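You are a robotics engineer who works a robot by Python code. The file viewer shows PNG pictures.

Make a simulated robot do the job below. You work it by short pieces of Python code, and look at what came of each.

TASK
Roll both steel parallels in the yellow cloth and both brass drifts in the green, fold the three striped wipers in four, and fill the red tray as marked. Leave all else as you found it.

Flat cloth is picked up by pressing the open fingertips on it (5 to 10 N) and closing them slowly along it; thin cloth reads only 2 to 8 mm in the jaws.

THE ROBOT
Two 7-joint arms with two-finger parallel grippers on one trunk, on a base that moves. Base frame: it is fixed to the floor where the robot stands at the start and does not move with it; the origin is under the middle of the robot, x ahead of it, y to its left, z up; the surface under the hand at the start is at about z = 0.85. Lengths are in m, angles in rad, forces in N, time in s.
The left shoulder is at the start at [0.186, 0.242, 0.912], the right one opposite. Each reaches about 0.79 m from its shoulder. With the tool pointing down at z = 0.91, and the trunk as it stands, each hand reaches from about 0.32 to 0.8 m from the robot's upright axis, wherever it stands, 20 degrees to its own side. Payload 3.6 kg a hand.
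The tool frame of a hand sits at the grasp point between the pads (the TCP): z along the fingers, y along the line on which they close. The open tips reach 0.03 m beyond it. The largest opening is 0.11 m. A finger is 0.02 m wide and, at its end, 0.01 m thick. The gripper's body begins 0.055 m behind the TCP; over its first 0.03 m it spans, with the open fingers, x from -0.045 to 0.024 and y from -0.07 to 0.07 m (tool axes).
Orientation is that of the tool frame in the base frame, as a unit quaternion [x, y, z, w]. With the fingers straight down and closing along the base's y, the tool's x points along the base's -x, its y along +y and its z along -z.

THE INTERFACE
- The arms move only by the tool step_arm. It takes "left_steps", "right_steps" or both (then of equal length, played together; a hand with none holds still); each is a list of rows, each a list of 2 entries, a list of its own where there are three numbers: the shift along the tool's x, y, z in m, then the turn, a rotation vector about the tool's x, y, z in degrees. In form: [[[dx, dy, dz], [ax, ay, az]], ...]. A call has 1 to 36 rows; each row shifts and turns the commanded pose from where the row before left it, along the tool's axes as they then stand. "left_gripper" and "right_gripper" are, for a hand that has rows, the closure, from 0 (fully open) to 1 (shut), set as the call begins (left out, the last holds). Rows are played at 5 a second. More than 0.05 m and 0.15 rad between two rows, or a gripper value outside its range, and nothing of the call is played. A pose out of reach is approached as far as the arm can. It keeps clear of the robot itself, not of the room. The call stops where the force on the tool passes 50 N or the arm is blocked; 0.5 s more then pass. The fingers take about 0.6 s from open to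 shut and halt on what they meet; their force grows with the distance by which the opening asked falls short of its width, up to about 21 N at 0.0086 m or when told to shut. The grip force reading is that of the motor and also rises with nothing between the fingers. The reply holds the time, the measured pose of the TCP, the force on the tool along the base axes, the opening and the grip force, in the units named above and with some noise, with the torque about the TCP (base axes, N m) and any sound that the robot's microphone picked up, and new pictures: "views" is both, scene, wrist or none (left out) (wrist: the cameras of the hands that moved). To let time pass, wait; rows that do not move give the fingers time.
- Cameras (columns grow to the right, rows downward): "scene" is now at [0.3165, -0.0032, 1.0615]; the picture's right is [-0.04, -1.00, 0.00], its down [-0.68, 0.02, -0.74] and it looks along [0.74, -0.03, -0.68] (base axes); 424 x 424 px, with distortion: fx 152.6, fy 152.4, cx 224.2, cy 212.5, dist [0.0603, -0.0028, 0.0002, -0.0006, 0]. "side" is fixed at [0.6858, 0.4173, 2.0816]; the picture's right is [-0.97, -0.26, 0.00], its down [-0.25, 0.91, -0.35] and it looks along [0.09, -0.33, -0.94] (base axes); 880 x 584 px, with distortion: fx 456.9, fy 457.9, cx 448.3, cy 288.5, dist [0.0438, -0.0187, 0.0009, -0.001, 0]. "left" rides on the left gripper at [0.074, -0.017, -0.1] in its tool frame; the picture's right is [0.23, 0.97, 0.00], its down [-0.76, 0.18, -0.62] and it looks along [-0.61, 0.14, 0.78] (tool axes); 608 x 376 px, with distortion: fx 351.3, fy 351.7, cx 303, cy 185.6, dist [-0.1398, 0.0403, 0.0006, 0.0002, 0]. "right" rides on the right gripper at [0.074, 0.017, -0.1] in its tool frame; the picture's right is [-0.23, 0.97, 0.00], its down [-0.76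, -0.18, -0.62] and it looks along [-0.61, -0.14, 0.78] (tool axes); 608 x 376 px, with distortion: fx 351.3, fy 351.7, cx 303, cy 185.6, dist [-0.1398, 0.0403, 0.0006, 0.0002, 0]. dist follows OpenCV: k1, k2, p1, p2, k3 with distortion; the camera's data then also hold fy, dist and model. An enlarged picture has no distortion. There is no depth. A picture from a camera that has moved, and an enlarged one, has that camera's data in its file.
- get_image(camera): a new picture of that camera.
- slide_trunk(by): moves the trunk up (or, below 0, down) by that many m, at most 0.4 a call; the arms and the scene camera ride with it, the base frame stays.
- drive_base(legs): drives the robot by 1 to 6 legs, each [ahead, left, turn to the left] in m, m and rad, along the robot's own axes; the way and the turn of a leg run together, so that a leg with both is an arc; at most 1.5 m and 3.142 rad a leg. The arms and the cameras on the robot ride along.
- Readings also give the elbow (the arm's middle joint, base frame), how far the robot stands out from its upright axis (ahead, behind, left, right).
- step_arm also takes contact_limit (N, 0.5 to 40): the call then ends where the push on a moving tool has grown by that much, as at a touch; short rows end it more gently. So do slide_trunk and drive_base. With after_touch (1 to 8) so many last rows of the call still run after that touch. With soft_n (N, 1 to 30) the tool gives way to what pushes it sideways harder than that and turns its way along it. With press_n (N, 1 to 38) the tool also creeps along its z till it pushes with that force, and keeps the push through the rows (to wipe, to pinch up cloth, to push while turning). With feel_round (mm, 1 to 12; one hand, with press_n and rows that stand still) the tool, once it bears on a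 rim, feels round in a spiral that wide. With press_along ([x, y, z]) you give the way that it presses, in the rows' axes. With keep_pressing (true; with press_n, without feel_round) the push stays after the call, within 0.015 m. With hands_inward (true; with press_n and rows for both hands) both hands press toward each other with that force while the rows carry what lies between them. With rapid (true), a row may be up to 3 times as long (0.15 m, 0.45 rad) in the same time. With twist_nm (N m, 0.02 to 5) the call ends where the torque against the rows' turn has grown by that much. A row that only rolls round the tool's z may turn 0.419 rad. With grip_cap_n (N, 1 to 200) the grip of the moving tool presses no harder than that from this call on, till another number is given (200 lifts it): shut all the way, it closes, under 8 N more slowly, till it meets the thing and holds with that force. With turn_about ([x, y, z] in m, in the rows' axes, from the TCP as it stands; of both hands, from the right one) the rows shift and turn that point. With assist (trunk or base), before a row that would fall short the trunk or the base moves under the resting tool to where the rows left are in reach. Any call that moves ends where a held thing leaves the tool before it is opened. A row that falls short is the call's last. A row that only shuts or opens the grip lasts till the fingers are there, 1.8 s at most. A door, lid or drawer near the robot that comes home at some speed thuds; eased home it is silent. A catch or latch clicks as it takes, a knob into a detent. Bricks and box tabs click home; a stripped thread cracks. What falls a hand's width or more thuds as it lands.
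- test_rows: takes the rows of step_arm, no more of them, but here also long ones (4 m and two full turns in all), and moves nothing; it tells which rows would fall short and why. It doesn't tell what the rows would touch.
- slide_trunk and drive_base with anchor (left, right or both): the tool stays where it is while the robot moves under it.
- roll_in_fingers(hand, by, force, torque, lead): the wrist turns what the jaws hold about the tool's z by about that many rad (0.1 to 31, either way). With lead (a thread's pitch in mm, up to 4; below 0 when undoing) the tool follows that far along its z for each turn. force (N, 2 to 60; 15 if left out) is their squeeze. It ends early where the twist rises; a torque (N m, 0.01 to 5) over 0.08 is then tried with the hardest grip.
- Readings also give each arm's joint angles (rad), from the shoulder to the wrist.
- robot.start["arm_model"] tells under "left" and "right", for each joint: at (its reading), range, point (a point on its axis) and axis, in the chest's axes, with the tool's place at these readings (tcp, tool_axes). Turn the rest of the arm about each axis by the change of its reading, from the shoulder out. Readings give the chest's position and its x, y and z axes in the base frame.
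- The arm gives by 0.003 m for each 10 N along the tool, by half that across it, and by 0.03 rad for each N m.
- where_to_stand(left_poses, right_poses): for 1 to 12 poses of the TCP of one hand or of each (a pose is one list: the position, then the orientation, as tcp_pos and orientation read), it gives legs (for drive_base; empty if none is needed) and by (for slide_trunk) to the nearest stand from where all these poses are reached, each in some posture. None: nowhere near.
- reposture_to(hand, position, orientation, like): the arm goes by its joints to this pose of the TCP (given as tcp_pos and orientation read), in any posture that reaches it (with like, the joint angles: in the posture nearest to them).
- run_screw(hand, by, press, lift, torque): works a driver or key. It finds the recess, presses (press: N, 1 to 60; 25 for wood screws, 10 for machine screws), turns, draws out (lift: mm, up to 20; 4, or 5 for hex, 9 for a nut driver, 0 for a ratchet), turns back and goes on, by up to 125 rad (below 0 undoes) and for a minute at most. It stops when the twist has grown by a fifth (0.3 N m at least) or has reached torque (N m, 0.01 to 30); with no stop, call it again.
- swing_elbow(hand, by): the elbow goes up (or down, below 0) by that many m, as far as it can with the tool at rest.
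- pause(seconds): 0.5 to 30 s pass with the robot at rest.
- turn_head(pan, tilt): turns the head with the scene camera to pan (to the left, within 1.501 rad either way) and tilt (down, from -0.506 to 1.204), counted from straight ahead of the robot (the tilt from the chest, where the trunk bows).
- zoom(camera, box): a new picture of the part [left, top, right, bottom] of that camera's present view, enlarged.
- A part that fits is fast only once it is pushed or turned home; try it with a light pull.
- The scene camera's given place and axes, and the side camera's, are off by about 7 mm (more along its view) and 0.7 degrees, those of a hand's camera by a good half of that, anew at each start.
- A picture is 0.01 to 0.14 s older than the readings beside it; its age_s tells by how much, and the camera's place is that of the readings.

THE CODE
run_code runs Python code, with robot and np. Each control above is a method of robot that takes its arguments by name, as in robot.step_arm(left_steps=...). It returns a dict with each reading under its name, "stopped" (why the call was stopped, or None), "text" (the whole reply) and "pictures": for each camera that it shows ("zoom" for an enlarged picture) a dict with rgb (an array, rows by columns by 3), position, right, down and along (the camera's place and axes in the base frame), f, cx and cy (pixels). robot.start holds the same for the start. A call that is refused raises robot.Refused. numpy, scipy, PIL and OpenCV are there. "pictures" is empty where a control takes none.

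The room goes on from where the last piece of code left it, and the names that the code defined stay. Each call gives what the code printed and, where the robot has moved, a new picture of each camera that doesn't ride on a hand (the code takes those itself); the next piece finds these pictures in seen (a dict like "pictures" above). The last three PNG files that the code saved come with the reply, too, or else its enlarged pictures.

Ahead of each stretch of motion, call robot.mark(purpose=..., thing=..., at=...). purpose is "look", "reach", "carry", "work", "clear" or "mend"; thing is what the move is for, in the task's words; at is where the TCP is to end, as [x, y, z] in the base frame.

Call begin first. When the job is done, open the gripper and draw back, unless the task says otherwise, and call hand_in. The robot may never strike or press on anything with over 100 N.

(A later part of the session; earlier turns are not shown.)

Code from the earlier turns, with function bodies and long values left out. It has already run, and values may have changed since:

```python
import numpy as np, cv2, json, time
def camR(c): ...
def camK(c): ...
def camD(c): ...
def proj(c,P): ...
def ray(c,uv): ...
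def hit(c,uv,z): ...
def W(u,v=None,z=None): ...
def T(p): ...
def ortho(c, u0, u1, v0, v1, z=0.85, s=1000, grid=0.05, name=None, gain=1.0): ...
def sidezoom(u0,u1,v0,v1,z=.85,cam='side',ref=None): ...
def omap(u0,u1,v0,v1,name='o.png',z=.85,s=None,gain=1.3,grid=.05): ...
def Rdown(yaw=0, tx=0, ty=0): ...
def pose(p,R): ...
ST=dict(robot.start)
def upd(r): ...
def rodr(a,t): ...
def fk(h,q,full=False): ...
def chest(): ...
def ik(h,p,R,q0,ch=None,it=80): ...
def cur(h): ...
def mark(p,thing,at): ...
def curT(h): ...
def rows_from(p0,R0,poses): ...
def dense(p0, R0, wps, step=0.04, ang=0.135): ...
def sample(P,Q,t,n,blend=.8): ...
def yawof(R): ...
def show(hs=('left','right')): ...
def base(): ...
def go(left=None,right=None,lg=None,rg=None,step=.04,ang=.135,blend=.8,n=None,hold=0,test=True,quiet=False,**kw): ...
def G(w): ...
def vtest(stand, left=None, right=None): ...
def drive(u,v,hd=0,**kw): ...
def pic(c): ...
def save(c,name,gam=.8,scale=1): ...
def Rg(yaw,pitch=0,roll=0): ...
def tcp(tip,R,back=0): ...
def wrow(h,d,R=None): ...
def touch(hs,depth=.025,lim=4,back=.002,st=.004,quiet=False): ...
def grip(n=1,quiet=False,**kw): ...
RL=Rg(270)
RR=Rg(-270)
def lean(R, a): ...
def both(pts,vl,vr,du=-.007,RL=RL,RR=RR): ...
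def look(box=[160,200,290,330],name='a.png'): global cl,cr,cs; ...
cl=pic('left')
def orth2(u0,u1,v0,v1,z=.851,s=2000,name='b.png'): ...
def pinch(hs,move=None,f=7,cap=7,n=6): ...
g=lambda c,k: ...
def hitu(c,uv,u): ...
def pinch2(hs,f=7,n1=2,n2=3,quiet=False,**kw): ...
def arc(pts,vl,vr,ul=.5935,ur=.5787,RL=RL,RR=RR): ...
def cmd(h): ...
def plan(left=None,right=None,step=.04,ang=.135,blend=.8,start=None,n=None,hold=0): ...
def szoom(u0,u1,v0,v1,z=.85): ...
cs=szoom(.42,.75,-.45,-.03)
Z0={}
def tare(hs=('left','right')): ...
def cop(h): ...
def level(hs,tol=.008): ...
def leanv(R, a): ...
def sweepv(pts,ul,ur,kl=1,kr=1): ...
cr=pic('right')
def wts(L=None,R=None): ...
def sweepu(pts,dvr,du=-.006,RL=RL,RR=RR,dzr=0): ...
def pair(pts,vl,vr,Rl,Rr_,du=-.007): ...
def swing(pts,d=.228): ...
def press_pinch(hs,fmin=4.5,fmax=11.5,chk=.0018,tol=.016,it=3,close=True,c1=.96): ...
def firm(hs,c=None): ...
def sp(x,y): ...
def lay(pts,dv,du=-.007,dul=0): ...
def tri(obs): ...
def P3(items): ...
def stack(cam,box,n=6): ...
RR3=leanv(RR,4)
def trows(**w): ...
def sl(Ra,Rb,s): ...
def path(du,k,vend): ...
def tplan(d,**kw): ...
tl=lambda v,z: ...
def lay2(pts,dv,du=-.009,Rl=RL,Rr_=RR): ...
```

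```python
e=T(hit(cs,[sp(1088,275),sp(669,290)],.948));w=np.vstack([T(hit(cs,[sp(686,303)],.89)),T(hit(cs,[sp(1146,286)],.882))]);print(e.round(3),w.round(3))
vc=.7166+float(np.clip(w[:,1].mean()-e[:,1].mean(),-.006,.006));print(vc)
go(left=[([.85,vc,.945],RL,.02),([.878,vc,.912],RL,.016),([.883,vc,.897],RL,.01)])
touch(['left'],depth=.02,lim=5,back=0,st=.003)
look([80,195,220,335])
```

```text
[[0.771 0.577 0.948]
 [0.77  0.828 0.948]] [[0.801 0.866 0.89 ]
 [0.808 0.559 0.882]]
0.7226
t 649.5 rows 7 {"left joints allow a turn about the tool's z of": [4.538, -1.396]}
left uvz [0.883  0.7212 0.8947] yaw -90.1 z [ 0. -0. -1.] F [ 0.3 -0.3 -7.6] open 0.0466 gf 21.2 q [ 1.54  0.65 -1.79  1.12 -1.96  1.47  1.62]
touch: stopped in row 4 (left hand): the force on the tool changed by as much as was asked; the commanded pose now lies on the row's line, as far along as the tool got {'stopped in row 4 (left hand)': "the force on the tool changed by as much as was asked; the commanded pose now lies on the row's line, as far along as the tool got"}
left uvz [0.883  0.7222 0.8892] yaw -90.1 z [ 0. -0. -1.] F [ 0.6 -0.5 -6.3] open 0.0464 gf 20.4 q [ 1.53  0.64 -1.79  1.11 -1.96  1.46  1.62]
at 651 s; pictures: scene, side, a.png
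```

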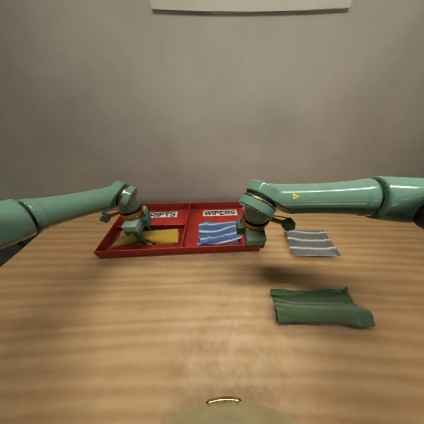

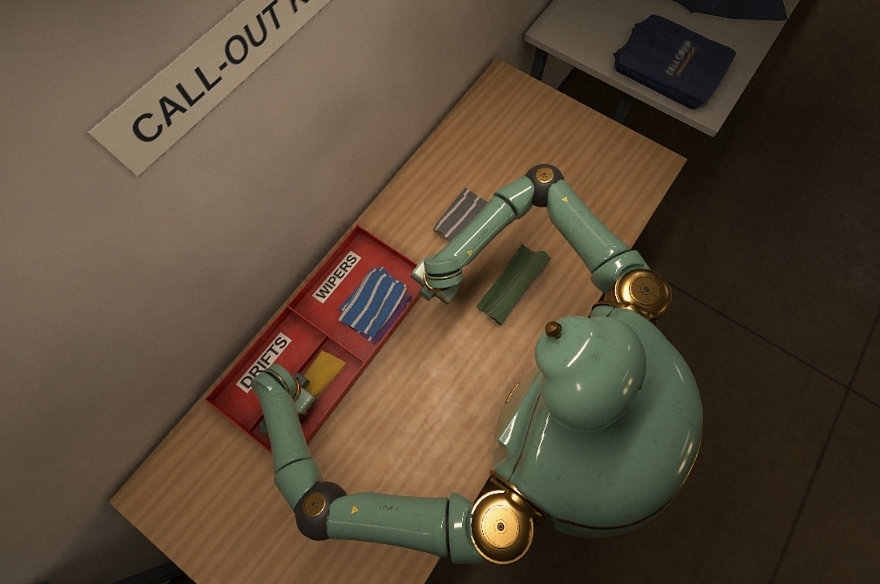

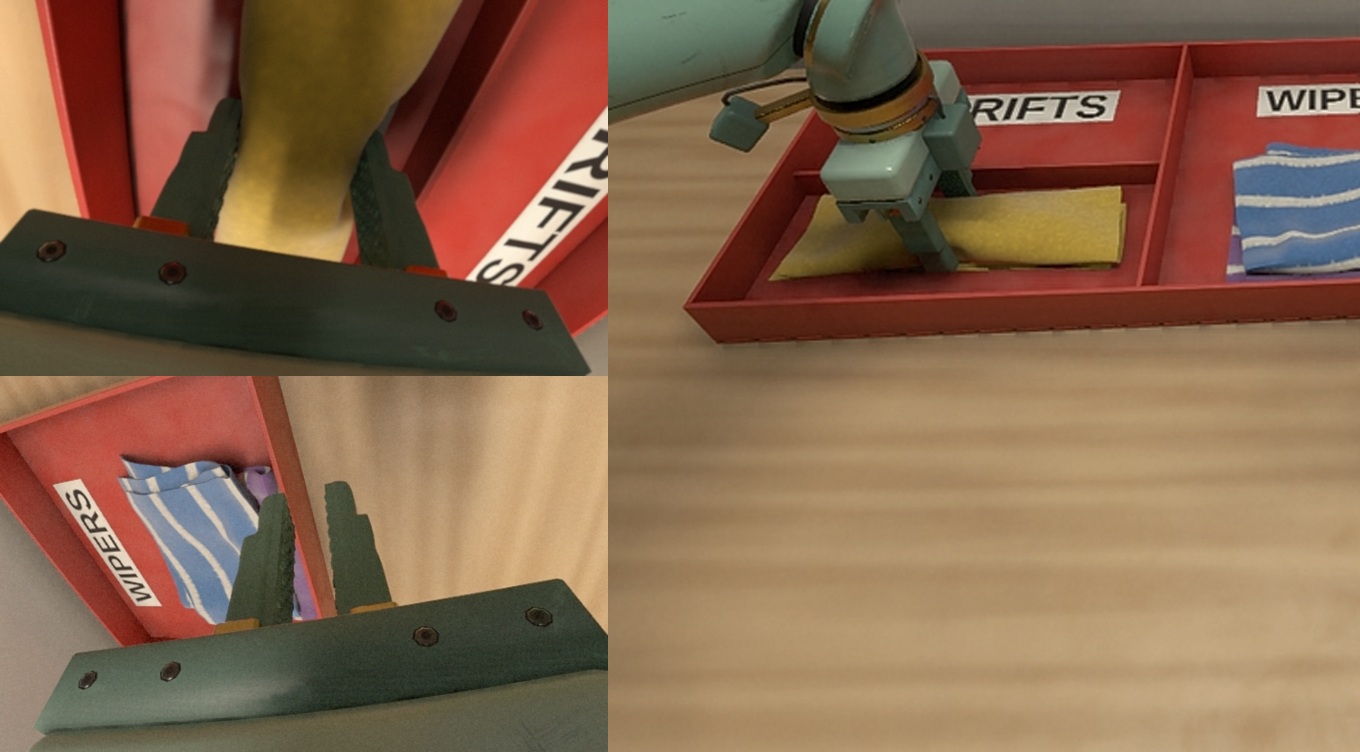

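```python
upd(robot.step_arm(left_steps=[wrow('left',[0,0,-.0022])]));show(['left'])
mark('clear','yellow cloth roll with the steel parallels',[.77,.56,.99])
grip(1,left=G(.066))
go(left=[([.883,.722,.94],RL,.025),([.86,.69,.985],RL,.035),([.77,.50,.99],RL,.045)])
look([80,195,220,335])
z2=sidezoom(.8,1.1,.25,.88,z=.87);save(z2,'c.png',.7,1.4)
```

```text
left uvz [0.8835 0.7224 0.8888] yaw -90.1 z [ 0. -0. -1.] F [-0.2 -0.6 -2.7] open 0.0464 gf 20.9 q [ 1.53  0.64 -1.79  1.1  -1.96  1.46  1.62]
left uvz [0.8834 0.7224 0.8891] yaw -90.1 z [ 0. -0. -1.] F [ 0.5 -0.2 -0.5] open 0.0664 gf 0.1 q [ 1.53  0.64 -1.79  1.1  -1.96  1.46  1.62]
t 654.9 rows 9 {"left joints allow a turn about the tool's z of": [5.411, -1.047]}
left uvz [0.7701 0.5005 0.9886] yaw -89.8 z [ 0. -0. -1.] F [ 0.3 -0.2 -0.7] open 0.0664 gf 0.0 q [ 1.69  0.45 -1.72  1.72 -2.11  1.71  2.33]
at 655 s; pictures: scene, side, a.png, c.png
```

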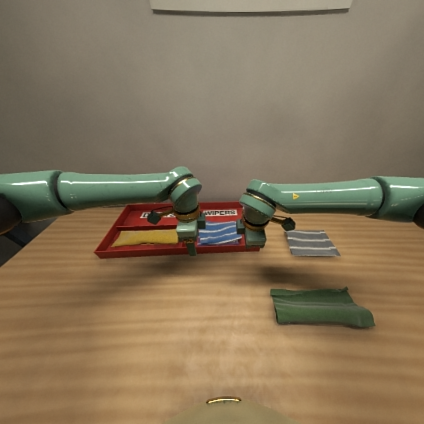

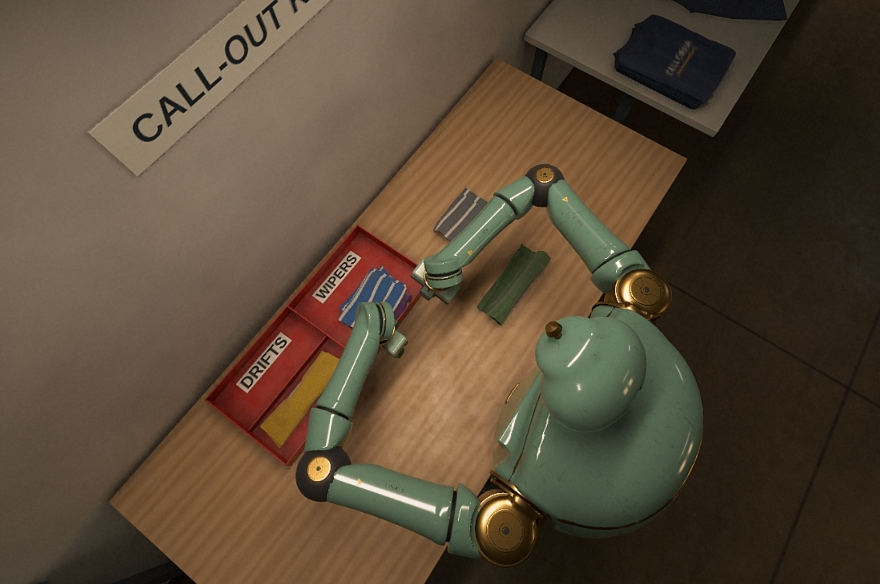

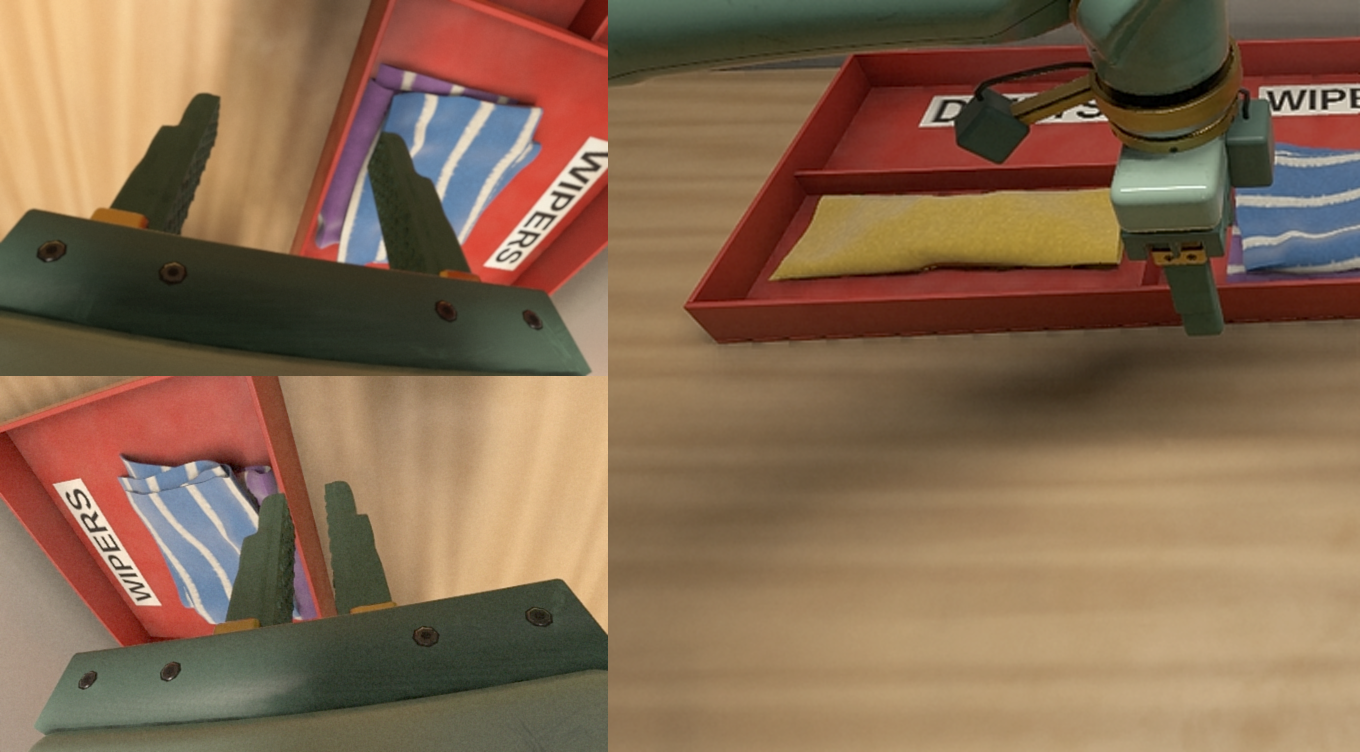

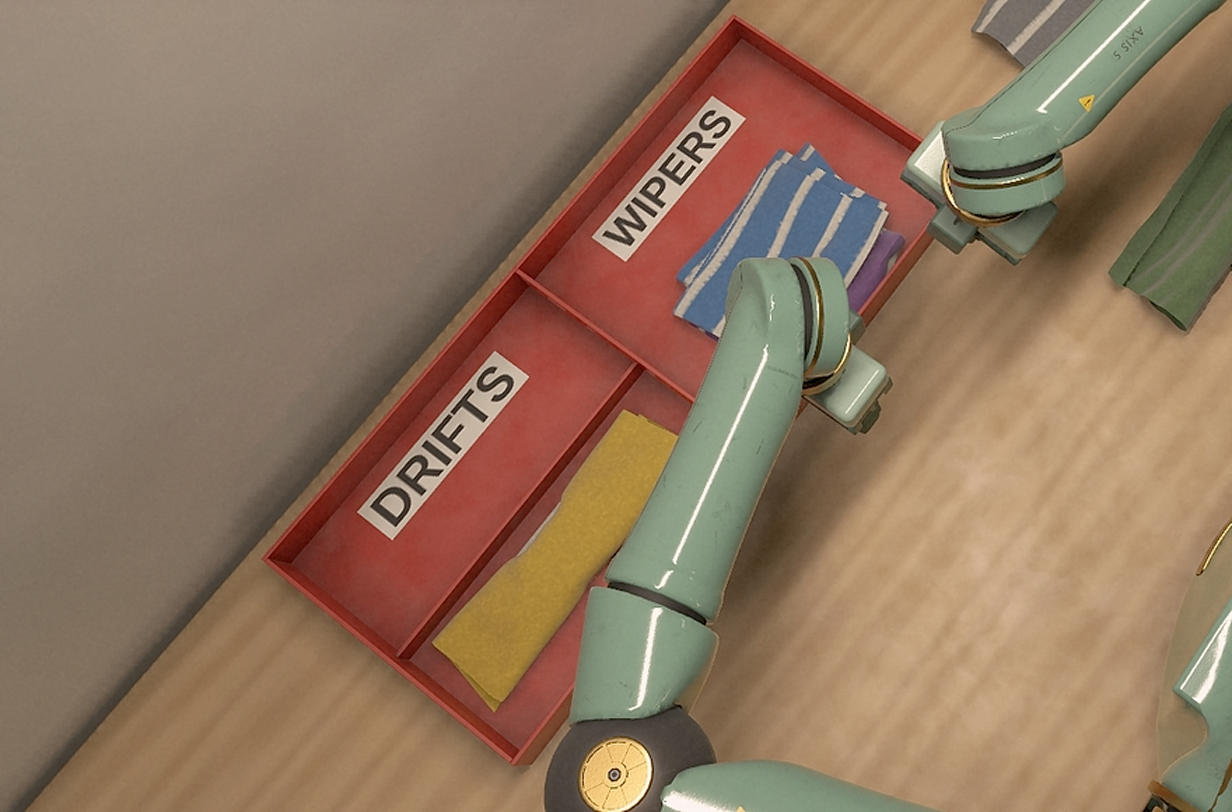

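```python
mark('reach','grey striped wiper',[.785,.128,.883])
drive(.30,.062,0);show()
go(left=[([.785,.13,.935],RL,.03)],right=[(tcp([.776,-.018,.905],RR3),RR3,.03)],lg=G(.038),rg=G(.038))
tare();look([170,200,290,320])
ortho(cl,.72,.93,.04,.19,z=.856,s=4000,grid=.01,name='o.png',gain=1.0);
ortho(cr,.72,.93,-.08,.07,z=.856,s=4000,grid=.01,name='p.png',gain=1.4);
```

```text
base [0.3025 0.0679] -0.2 None
left uvz [0.7686 0.1477 0.9886] yaw -90.1 z [ 0.01 -0.   -1.  ] F [ 0.4 -1.  -0.5] open 0.0664 gf 0.1 q [ 1.69  0.45 -1.72  1.72 -2.11  1.71  2.33]
right uvz [ 0.7535 -0.0264  0.9853] yaw 89.9 z [ 0.21  0.   -0.98] F [-0.8 -1.   0.1] open 0.0156 gf 0.1 q [ 1.63  0.51 -1.67  1.94 -2.4   1.74  2.49]
t 658.1 rows 2 {"left joints allow a turn about the tool's z of": [5.411, -1.047], "right joints allow a turn about the tool's z of": [1.047, -5.411]}
left uvz [0.7845 0.1331 0.9348] yaw -90.1 z [ 0.  0. -1.] F [ 0.9 -0.4 -0.5] open 0.0384 gf 0.1 q [ 1.59  0.36 -1.74  1.57 -2.15  1.63  2.32]
right uvz [ 0.7763 -0.0179  0.9351] yaw 89.9 z [-0.    0.07 -1.  ] F [-0.6 -0.2  0.6] open 0.0376 gf 0.0 q [ 1.5   0.45 -1.63  1.64 -2.22  1.65  2.27]
at 658 s; pictures: scene, side, a.png, o.png, p.png
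```

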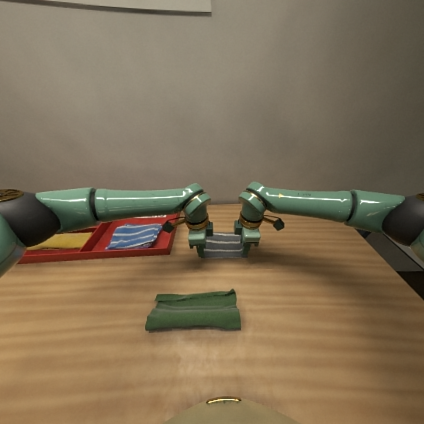

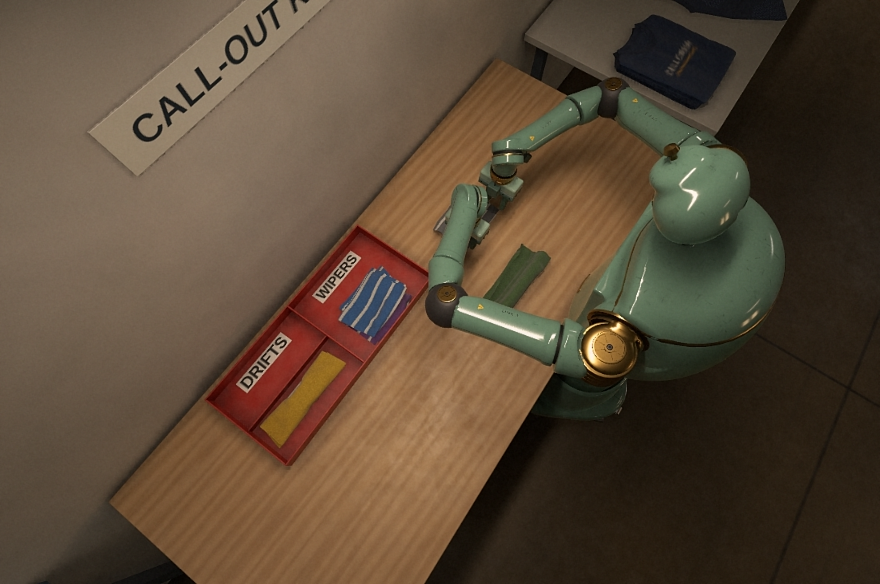

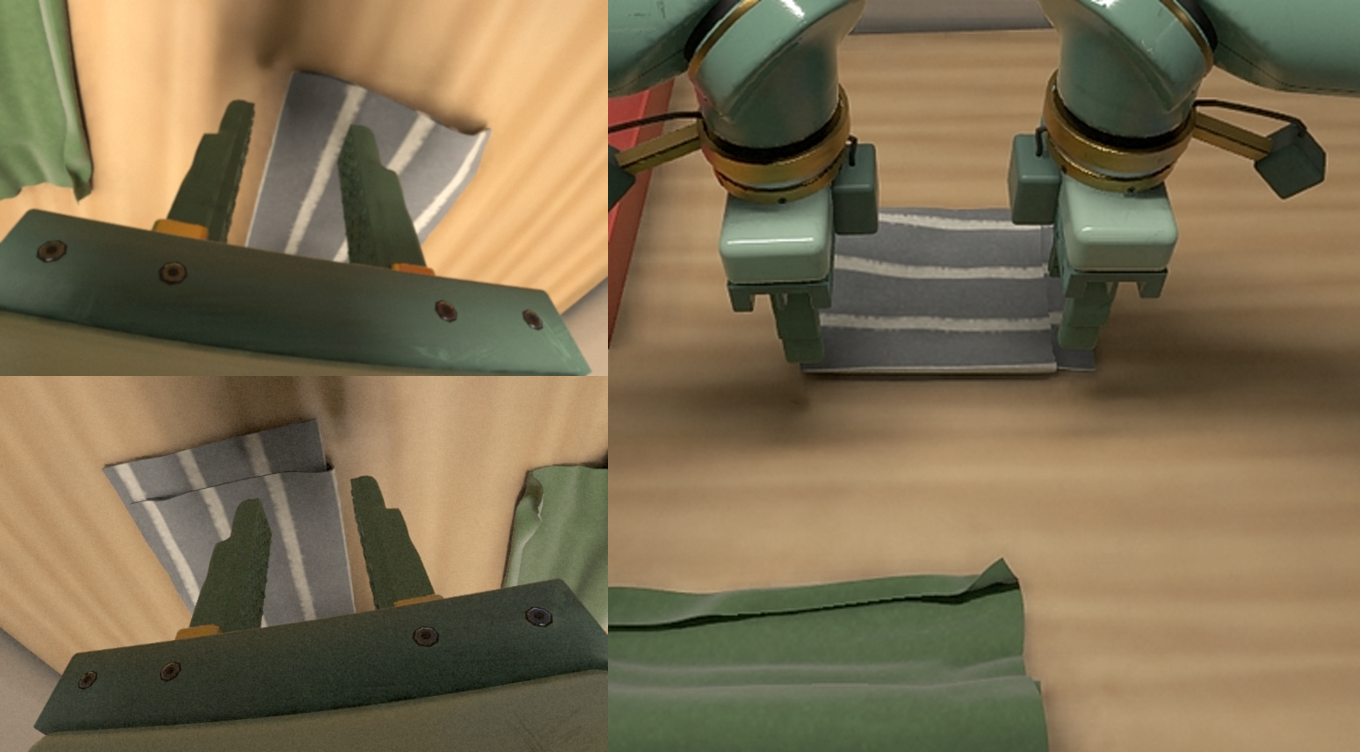

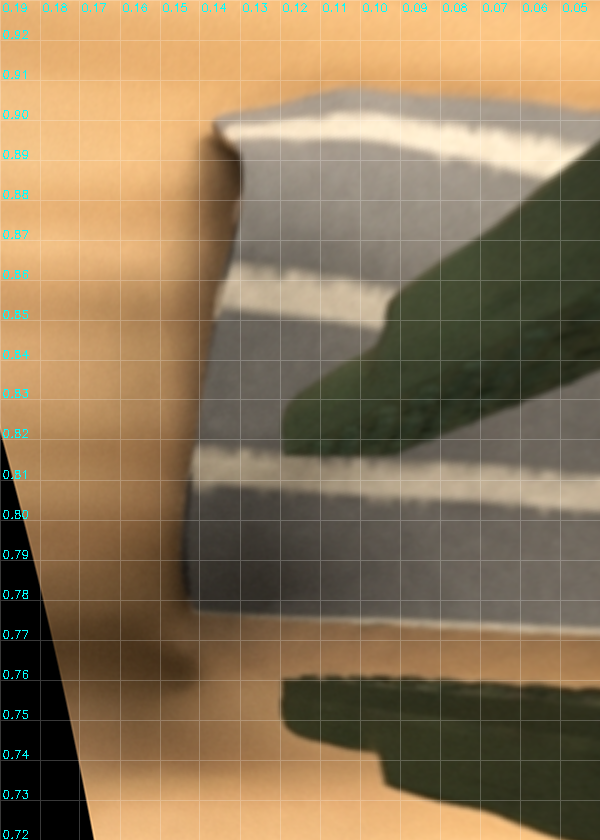

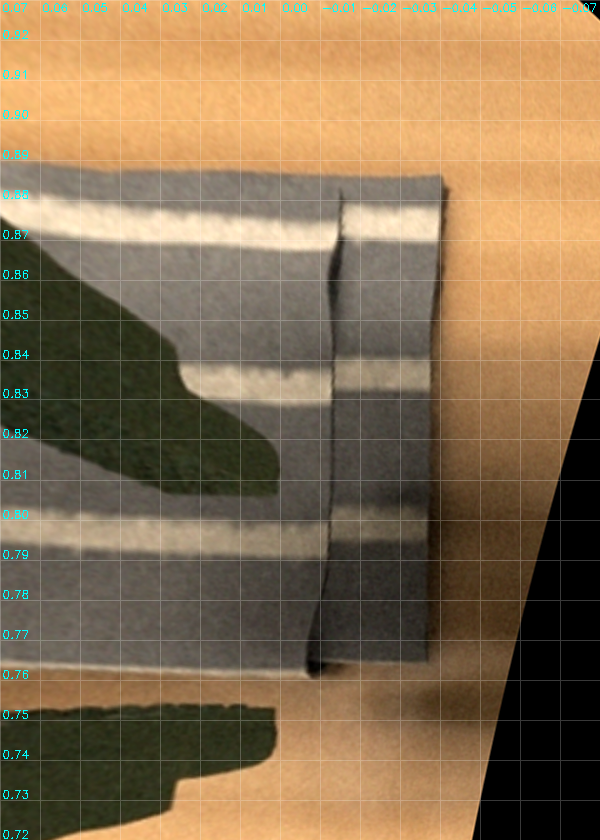

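```python
RLg=lean(RL,3);RRg=lean(leanv(RR,5),3)
go(left=[(tcp([.796,.133,.868],RLg),RLg,.02),(tcp([.796,.133,.8515],RLg),RLg,.008)],right=[(tcp([.781,-.011,.868],RRg),RRg,.02),(tcp([.781,-.011,.8525],RRg),RRg,.008)])
for h in('left','right'):print(h,np.round(cop(h),4))
z1=stack('right',[200,40,400,180],3);save(z1,'b.png',.5,2)
z2=stack('left',[200,40,400,180],3);save(z2,'c.png',.6,2)
```

```text
t 659.9 rows 4 {"left joints allow a turn about the tool's z of": [5.411, -1.047], "right joints allow a turn about the tool's z of": [1.047, -5.585]}
left uvz [0.7948 0.1324 0.8821] yaw -90.1 z [ 0.06 -0.   -1.  ] F [0.3 0.2 2.3] open 0.0383 gf 0.0 q [ 1.48  0.33 -1.77  1.49 -2.24  1.52  2.35]
right uvz [ 0.7794 -0.0148  0.8831] yaw 90.5 z [ 0.06  0.08 -1.  ] F [-0.6 -0.2  0.4] open 0.0376 gf 0.0 q [ 1.4   0.44 -1.65  1.61 -2.32  1.53  2.33]
left [ 2.8268  0.0299 -0.0048]
right [-0.199  -0.0915  0.1244]
at 660 s; pictures: scene, side, b.png, c.png
```

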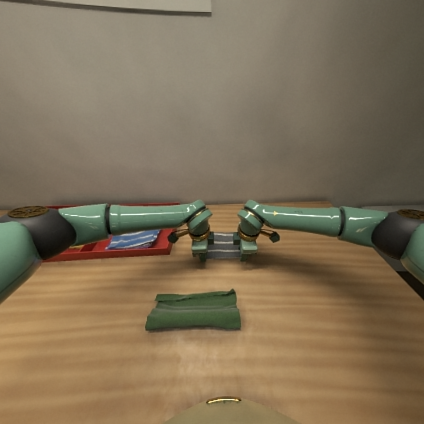

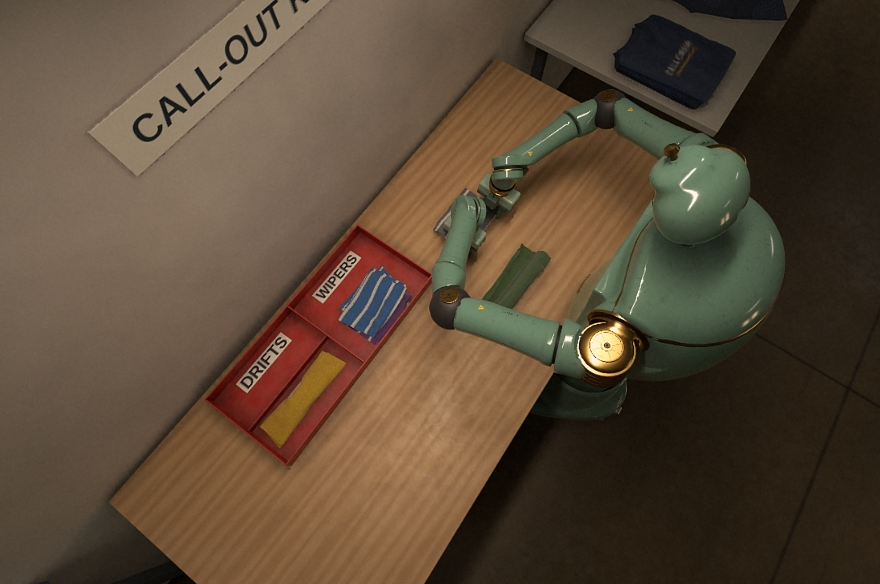

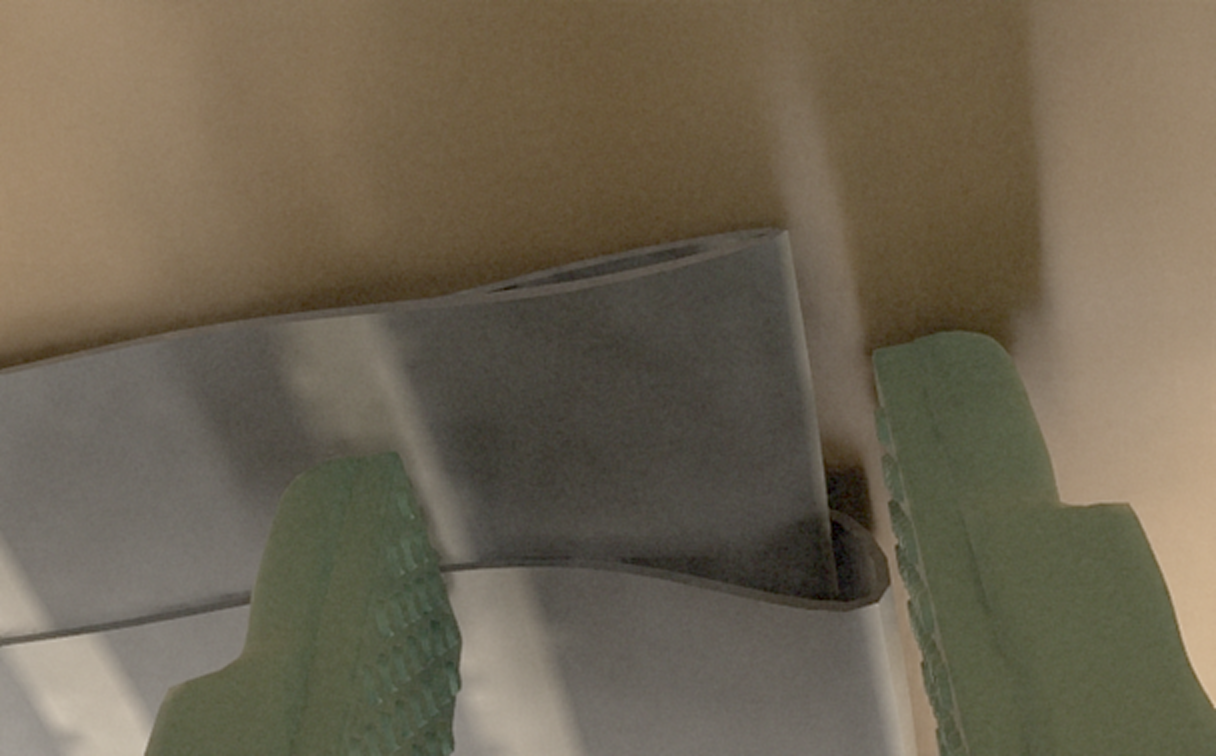

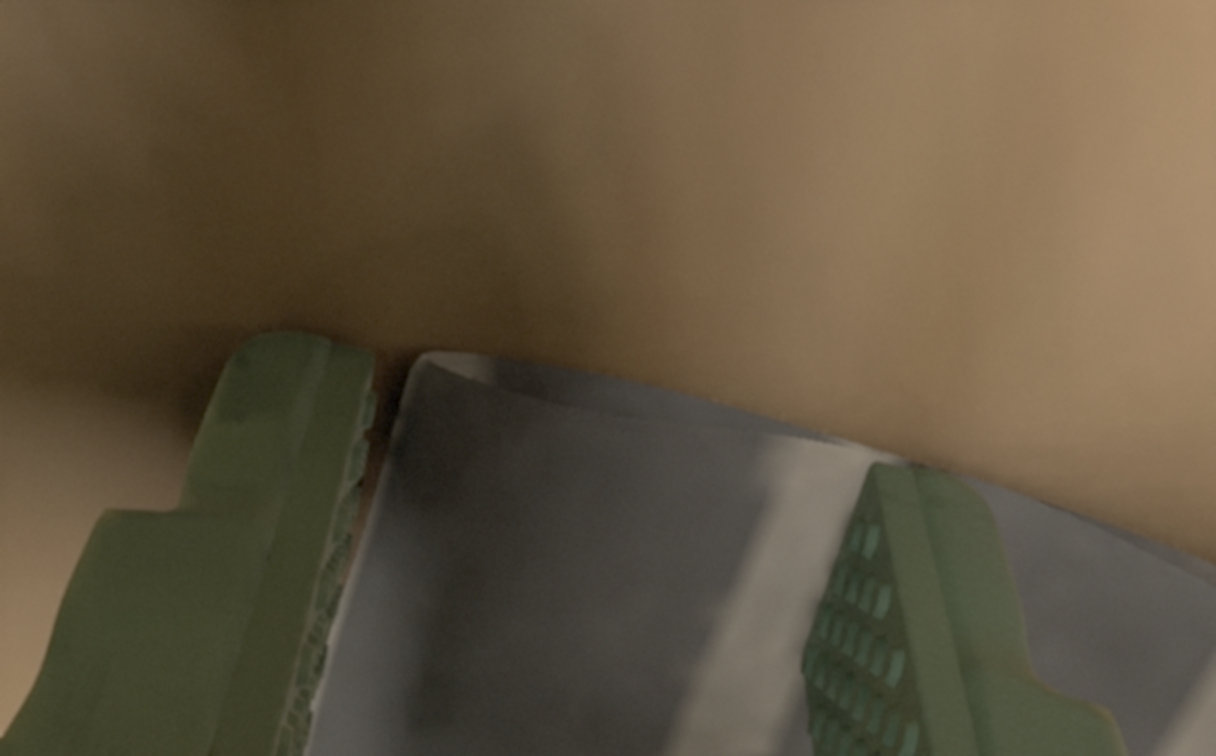

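```python
upd(robot.step_arm(left_steps=[wrow('left',[0,0,-.001])],right_steps=[wrow('right',[0,.001,-.0035])]))
for h in('left','right'):print(h,np.round(cop(h),4))
show()
z1=stack('right',[200,40,400,180],3);save(z1,'b.png',.5,2)
```

```text
left [ 2.9069  0.0449 -0.0099]
right [ 3.9767  0.012  -0.0048]
left uvz [0.7942 0.1325 0.8819] yaw -90.1 z [ 0.05 -0.   -1.  ] F [0.7 0.4 2.4] open 0.0385 gf 0.0 q [ 1.48  0.33 -1.77  1.49 -2.24  1.52  2.36]
right uvz [ 0.7796 -0.0141  0.8814] yaw 90.3 z [ 0.06  0.08 -1.  ] F [-1.  -1.1  4.5] open 0.0376 gf 0.1 q [ 1.39  0.43 -1.65  1.6  -2.32  1.52  2.33]
at 660 s; pictures: scene, side, b.png
```

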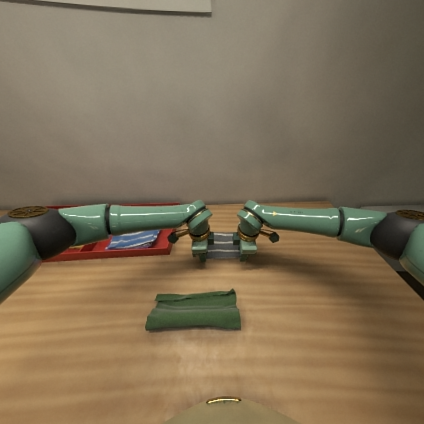

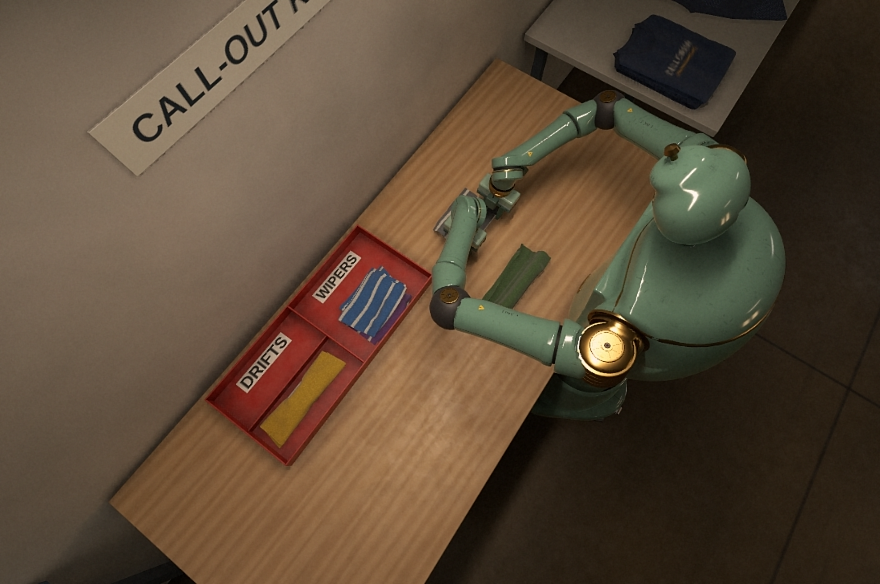

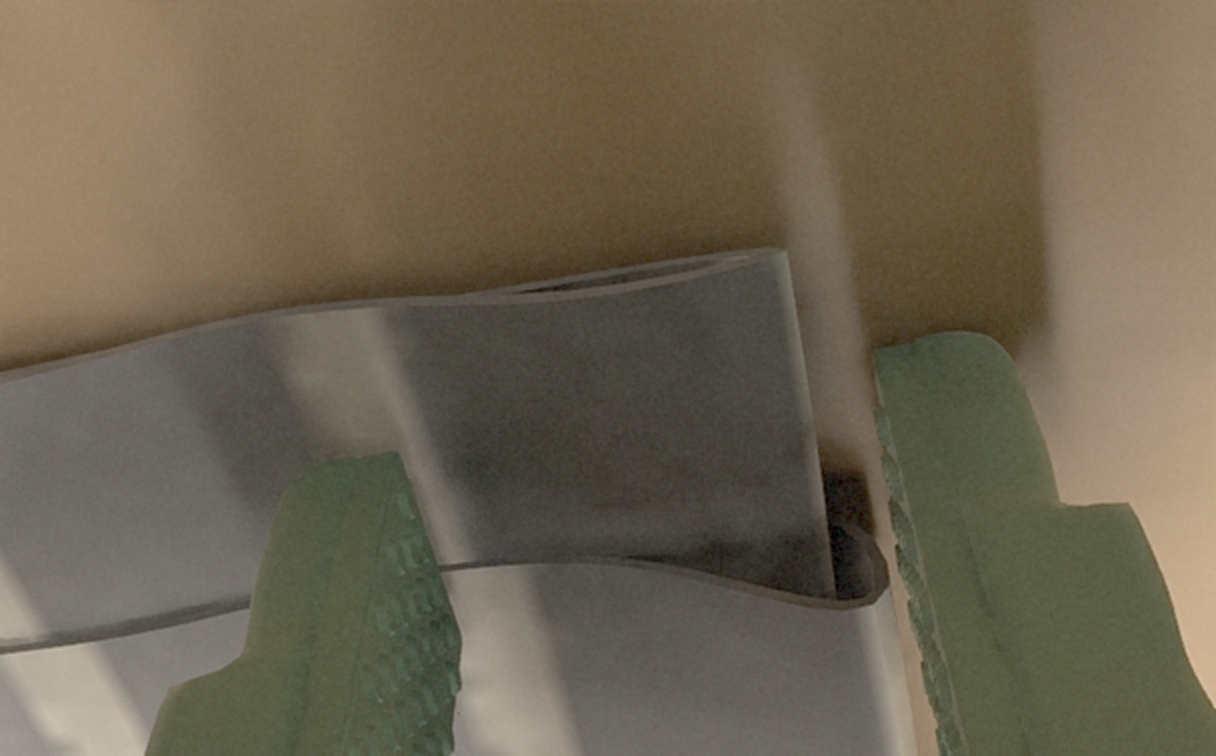

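```python
w=wrow('right',[0,0,-.0008])
upd(robot.step_arm(left_steps=[wrow('left',[0,0,-.001])],right_steps=[[w[0],[-.3,0,0]]]))
for h in('left','right'):print(h,np.round(cop(h),4))
grip(1,left=1,right=1);print(ST['t'])
z1=stack('right',[160,30,420,190],3);save(z1,'b.png',.5,2)
z2=stack('left',[200,40,500,200],3);save(z2,'c.png',.6,2)
z3=stack('scene',[185,215,265,275],2);save(z3,'d.png',.7,2)
```

```text
left [ 5.8446  0.0364 -0.0135]
right [7.1153 0.0114 0.0005]
left uvz [0.7951 0.1316 0.884 ] yaw -89.7 z [ 0.06 -0.   -1.  ] F [ 0.4 -1.   9.5] open 0.01 gf 19.8 q [ 1.48  0.33 -1.77  1.49 -2.24  1.52  2.36]
right uvz [ 0.7788 -0.0136  0.8821] yaw 90.3 z [ 0.05  0.09 -0.99] F [-1.  -0.7  7.8] open 0.009 gf 20.8 q [ 1.39  0.44 -1.65  1.6  -2.31  1.52  2.32]
662.7
at 663 s; pictures: scene, side, b.png, c.png, d.png
```

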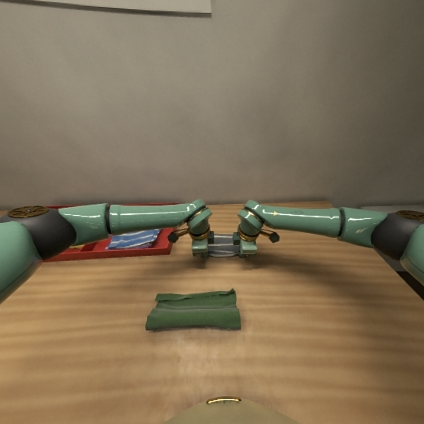

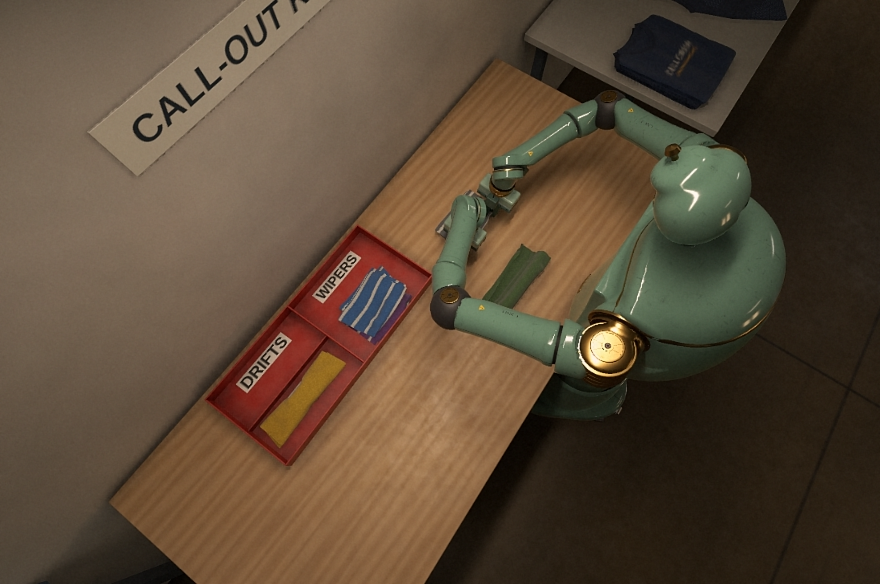

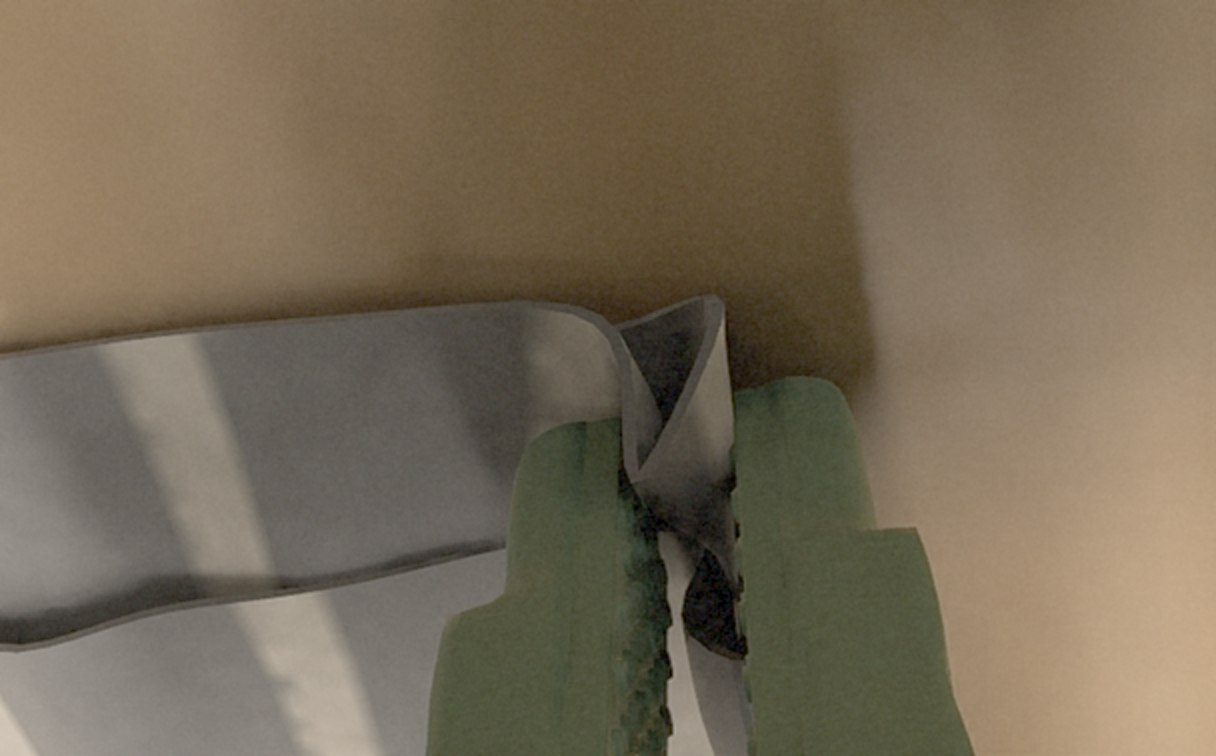

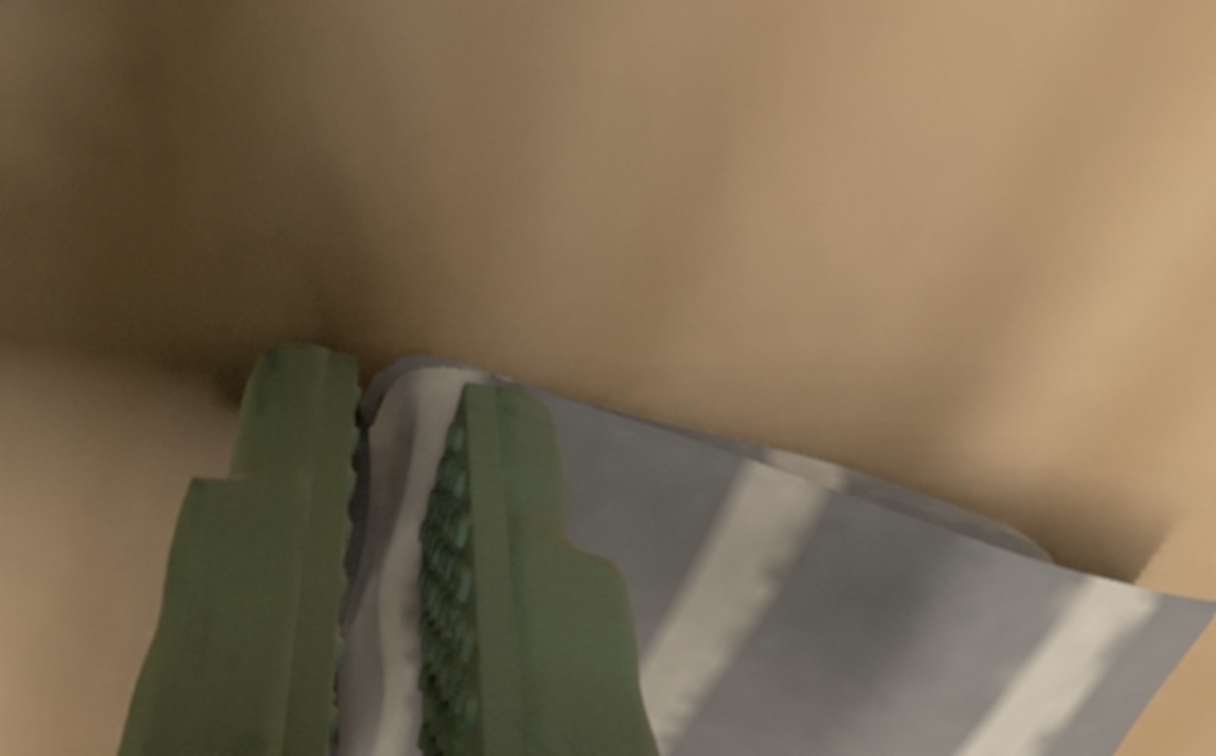

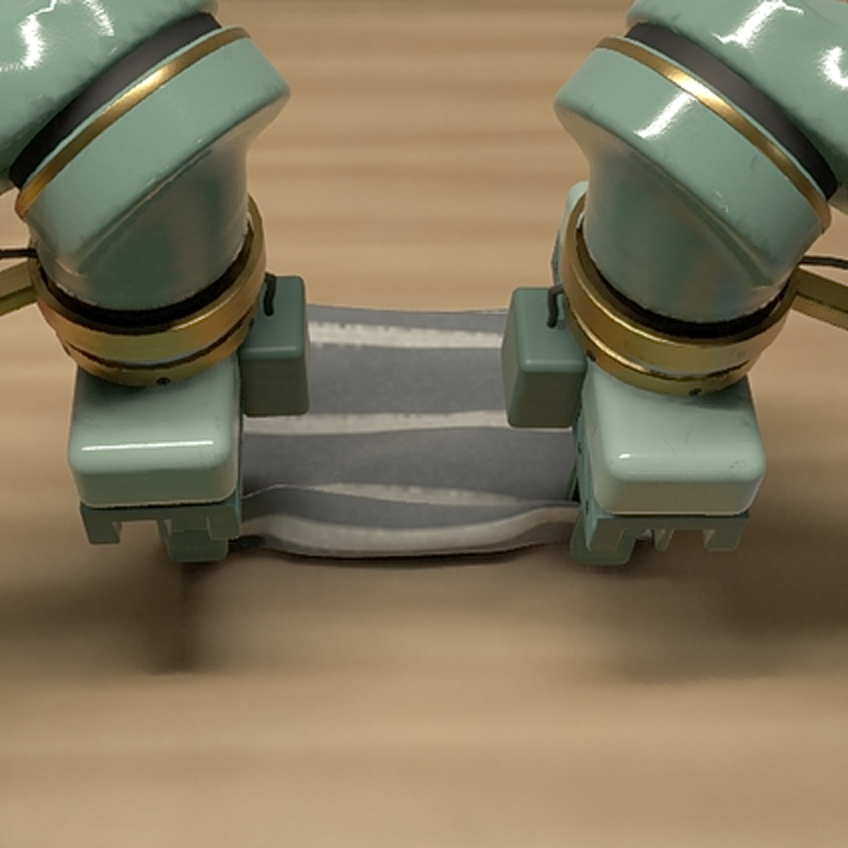

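```python
mark('carry','grey striped wiper',[.865,.485,.91])
pl,Rl_=curT('left');pr,Rr_=curT('right');tl_=pl+T(Rl_[:,2])*.03;tr_=pr+T(Rr_[:,2])*.03;print(tl_,tr_)
RRb=leanv(RR,5);dvg=tl_[1]-tr_[1]
go(left=[(tcp(tl_+[0,0,.02],RLg),RLg,.012),(tcp([.80,tl_[1],.97],lean(RL,6)),lean(RL,6),.03),(tcp([.80,tl_[1],1.065],lean(RL,12)),lean(RL,12),.035)],
   right=[(tcp(tr_+[0,0,.02],RRg),RRg,.012),(tcp([.789,tr_[1],.97],lean(RRb,6)),lean(RRb,6),.03),(tcp([.791,tr_[1],1.065],lean(RRb,12)),lean(RRb,12),.035)],hold=1)
look([170,180,290,300])
```

```text
[0.7968 0.1315 0.854 ] [ 0.7805 -0.0109  0.8523]
t 665.6 rows 9 {"left joints allow a turn about the tool's z of": [5.411, -1.047], "right joints allow a turn about the tool's z of": [1.047, -5.411]}
left uvz [0.795  0.1311 1.0915] yaw -90.3 z [ 0.2  -0.   -0.98] F [ 0.5 -0.2 -1. ] open 0.0049 gf 20.9 q [ 1.88  0.41 -1.64  1.73 -2.15  1.81  2.33]
right uvz [ 0.7866 -0.0123  1.0931] yaw 91.2 z [ 0.2   0.08 -0.98] F [-0.5 -0.4  0.1] open 0.0074 gf 21.2 q [ 1.79  0.49 -1.52  1.8  -2.22  1.83  2.29]
at 666 s; pictures: scene, side, a.png
```

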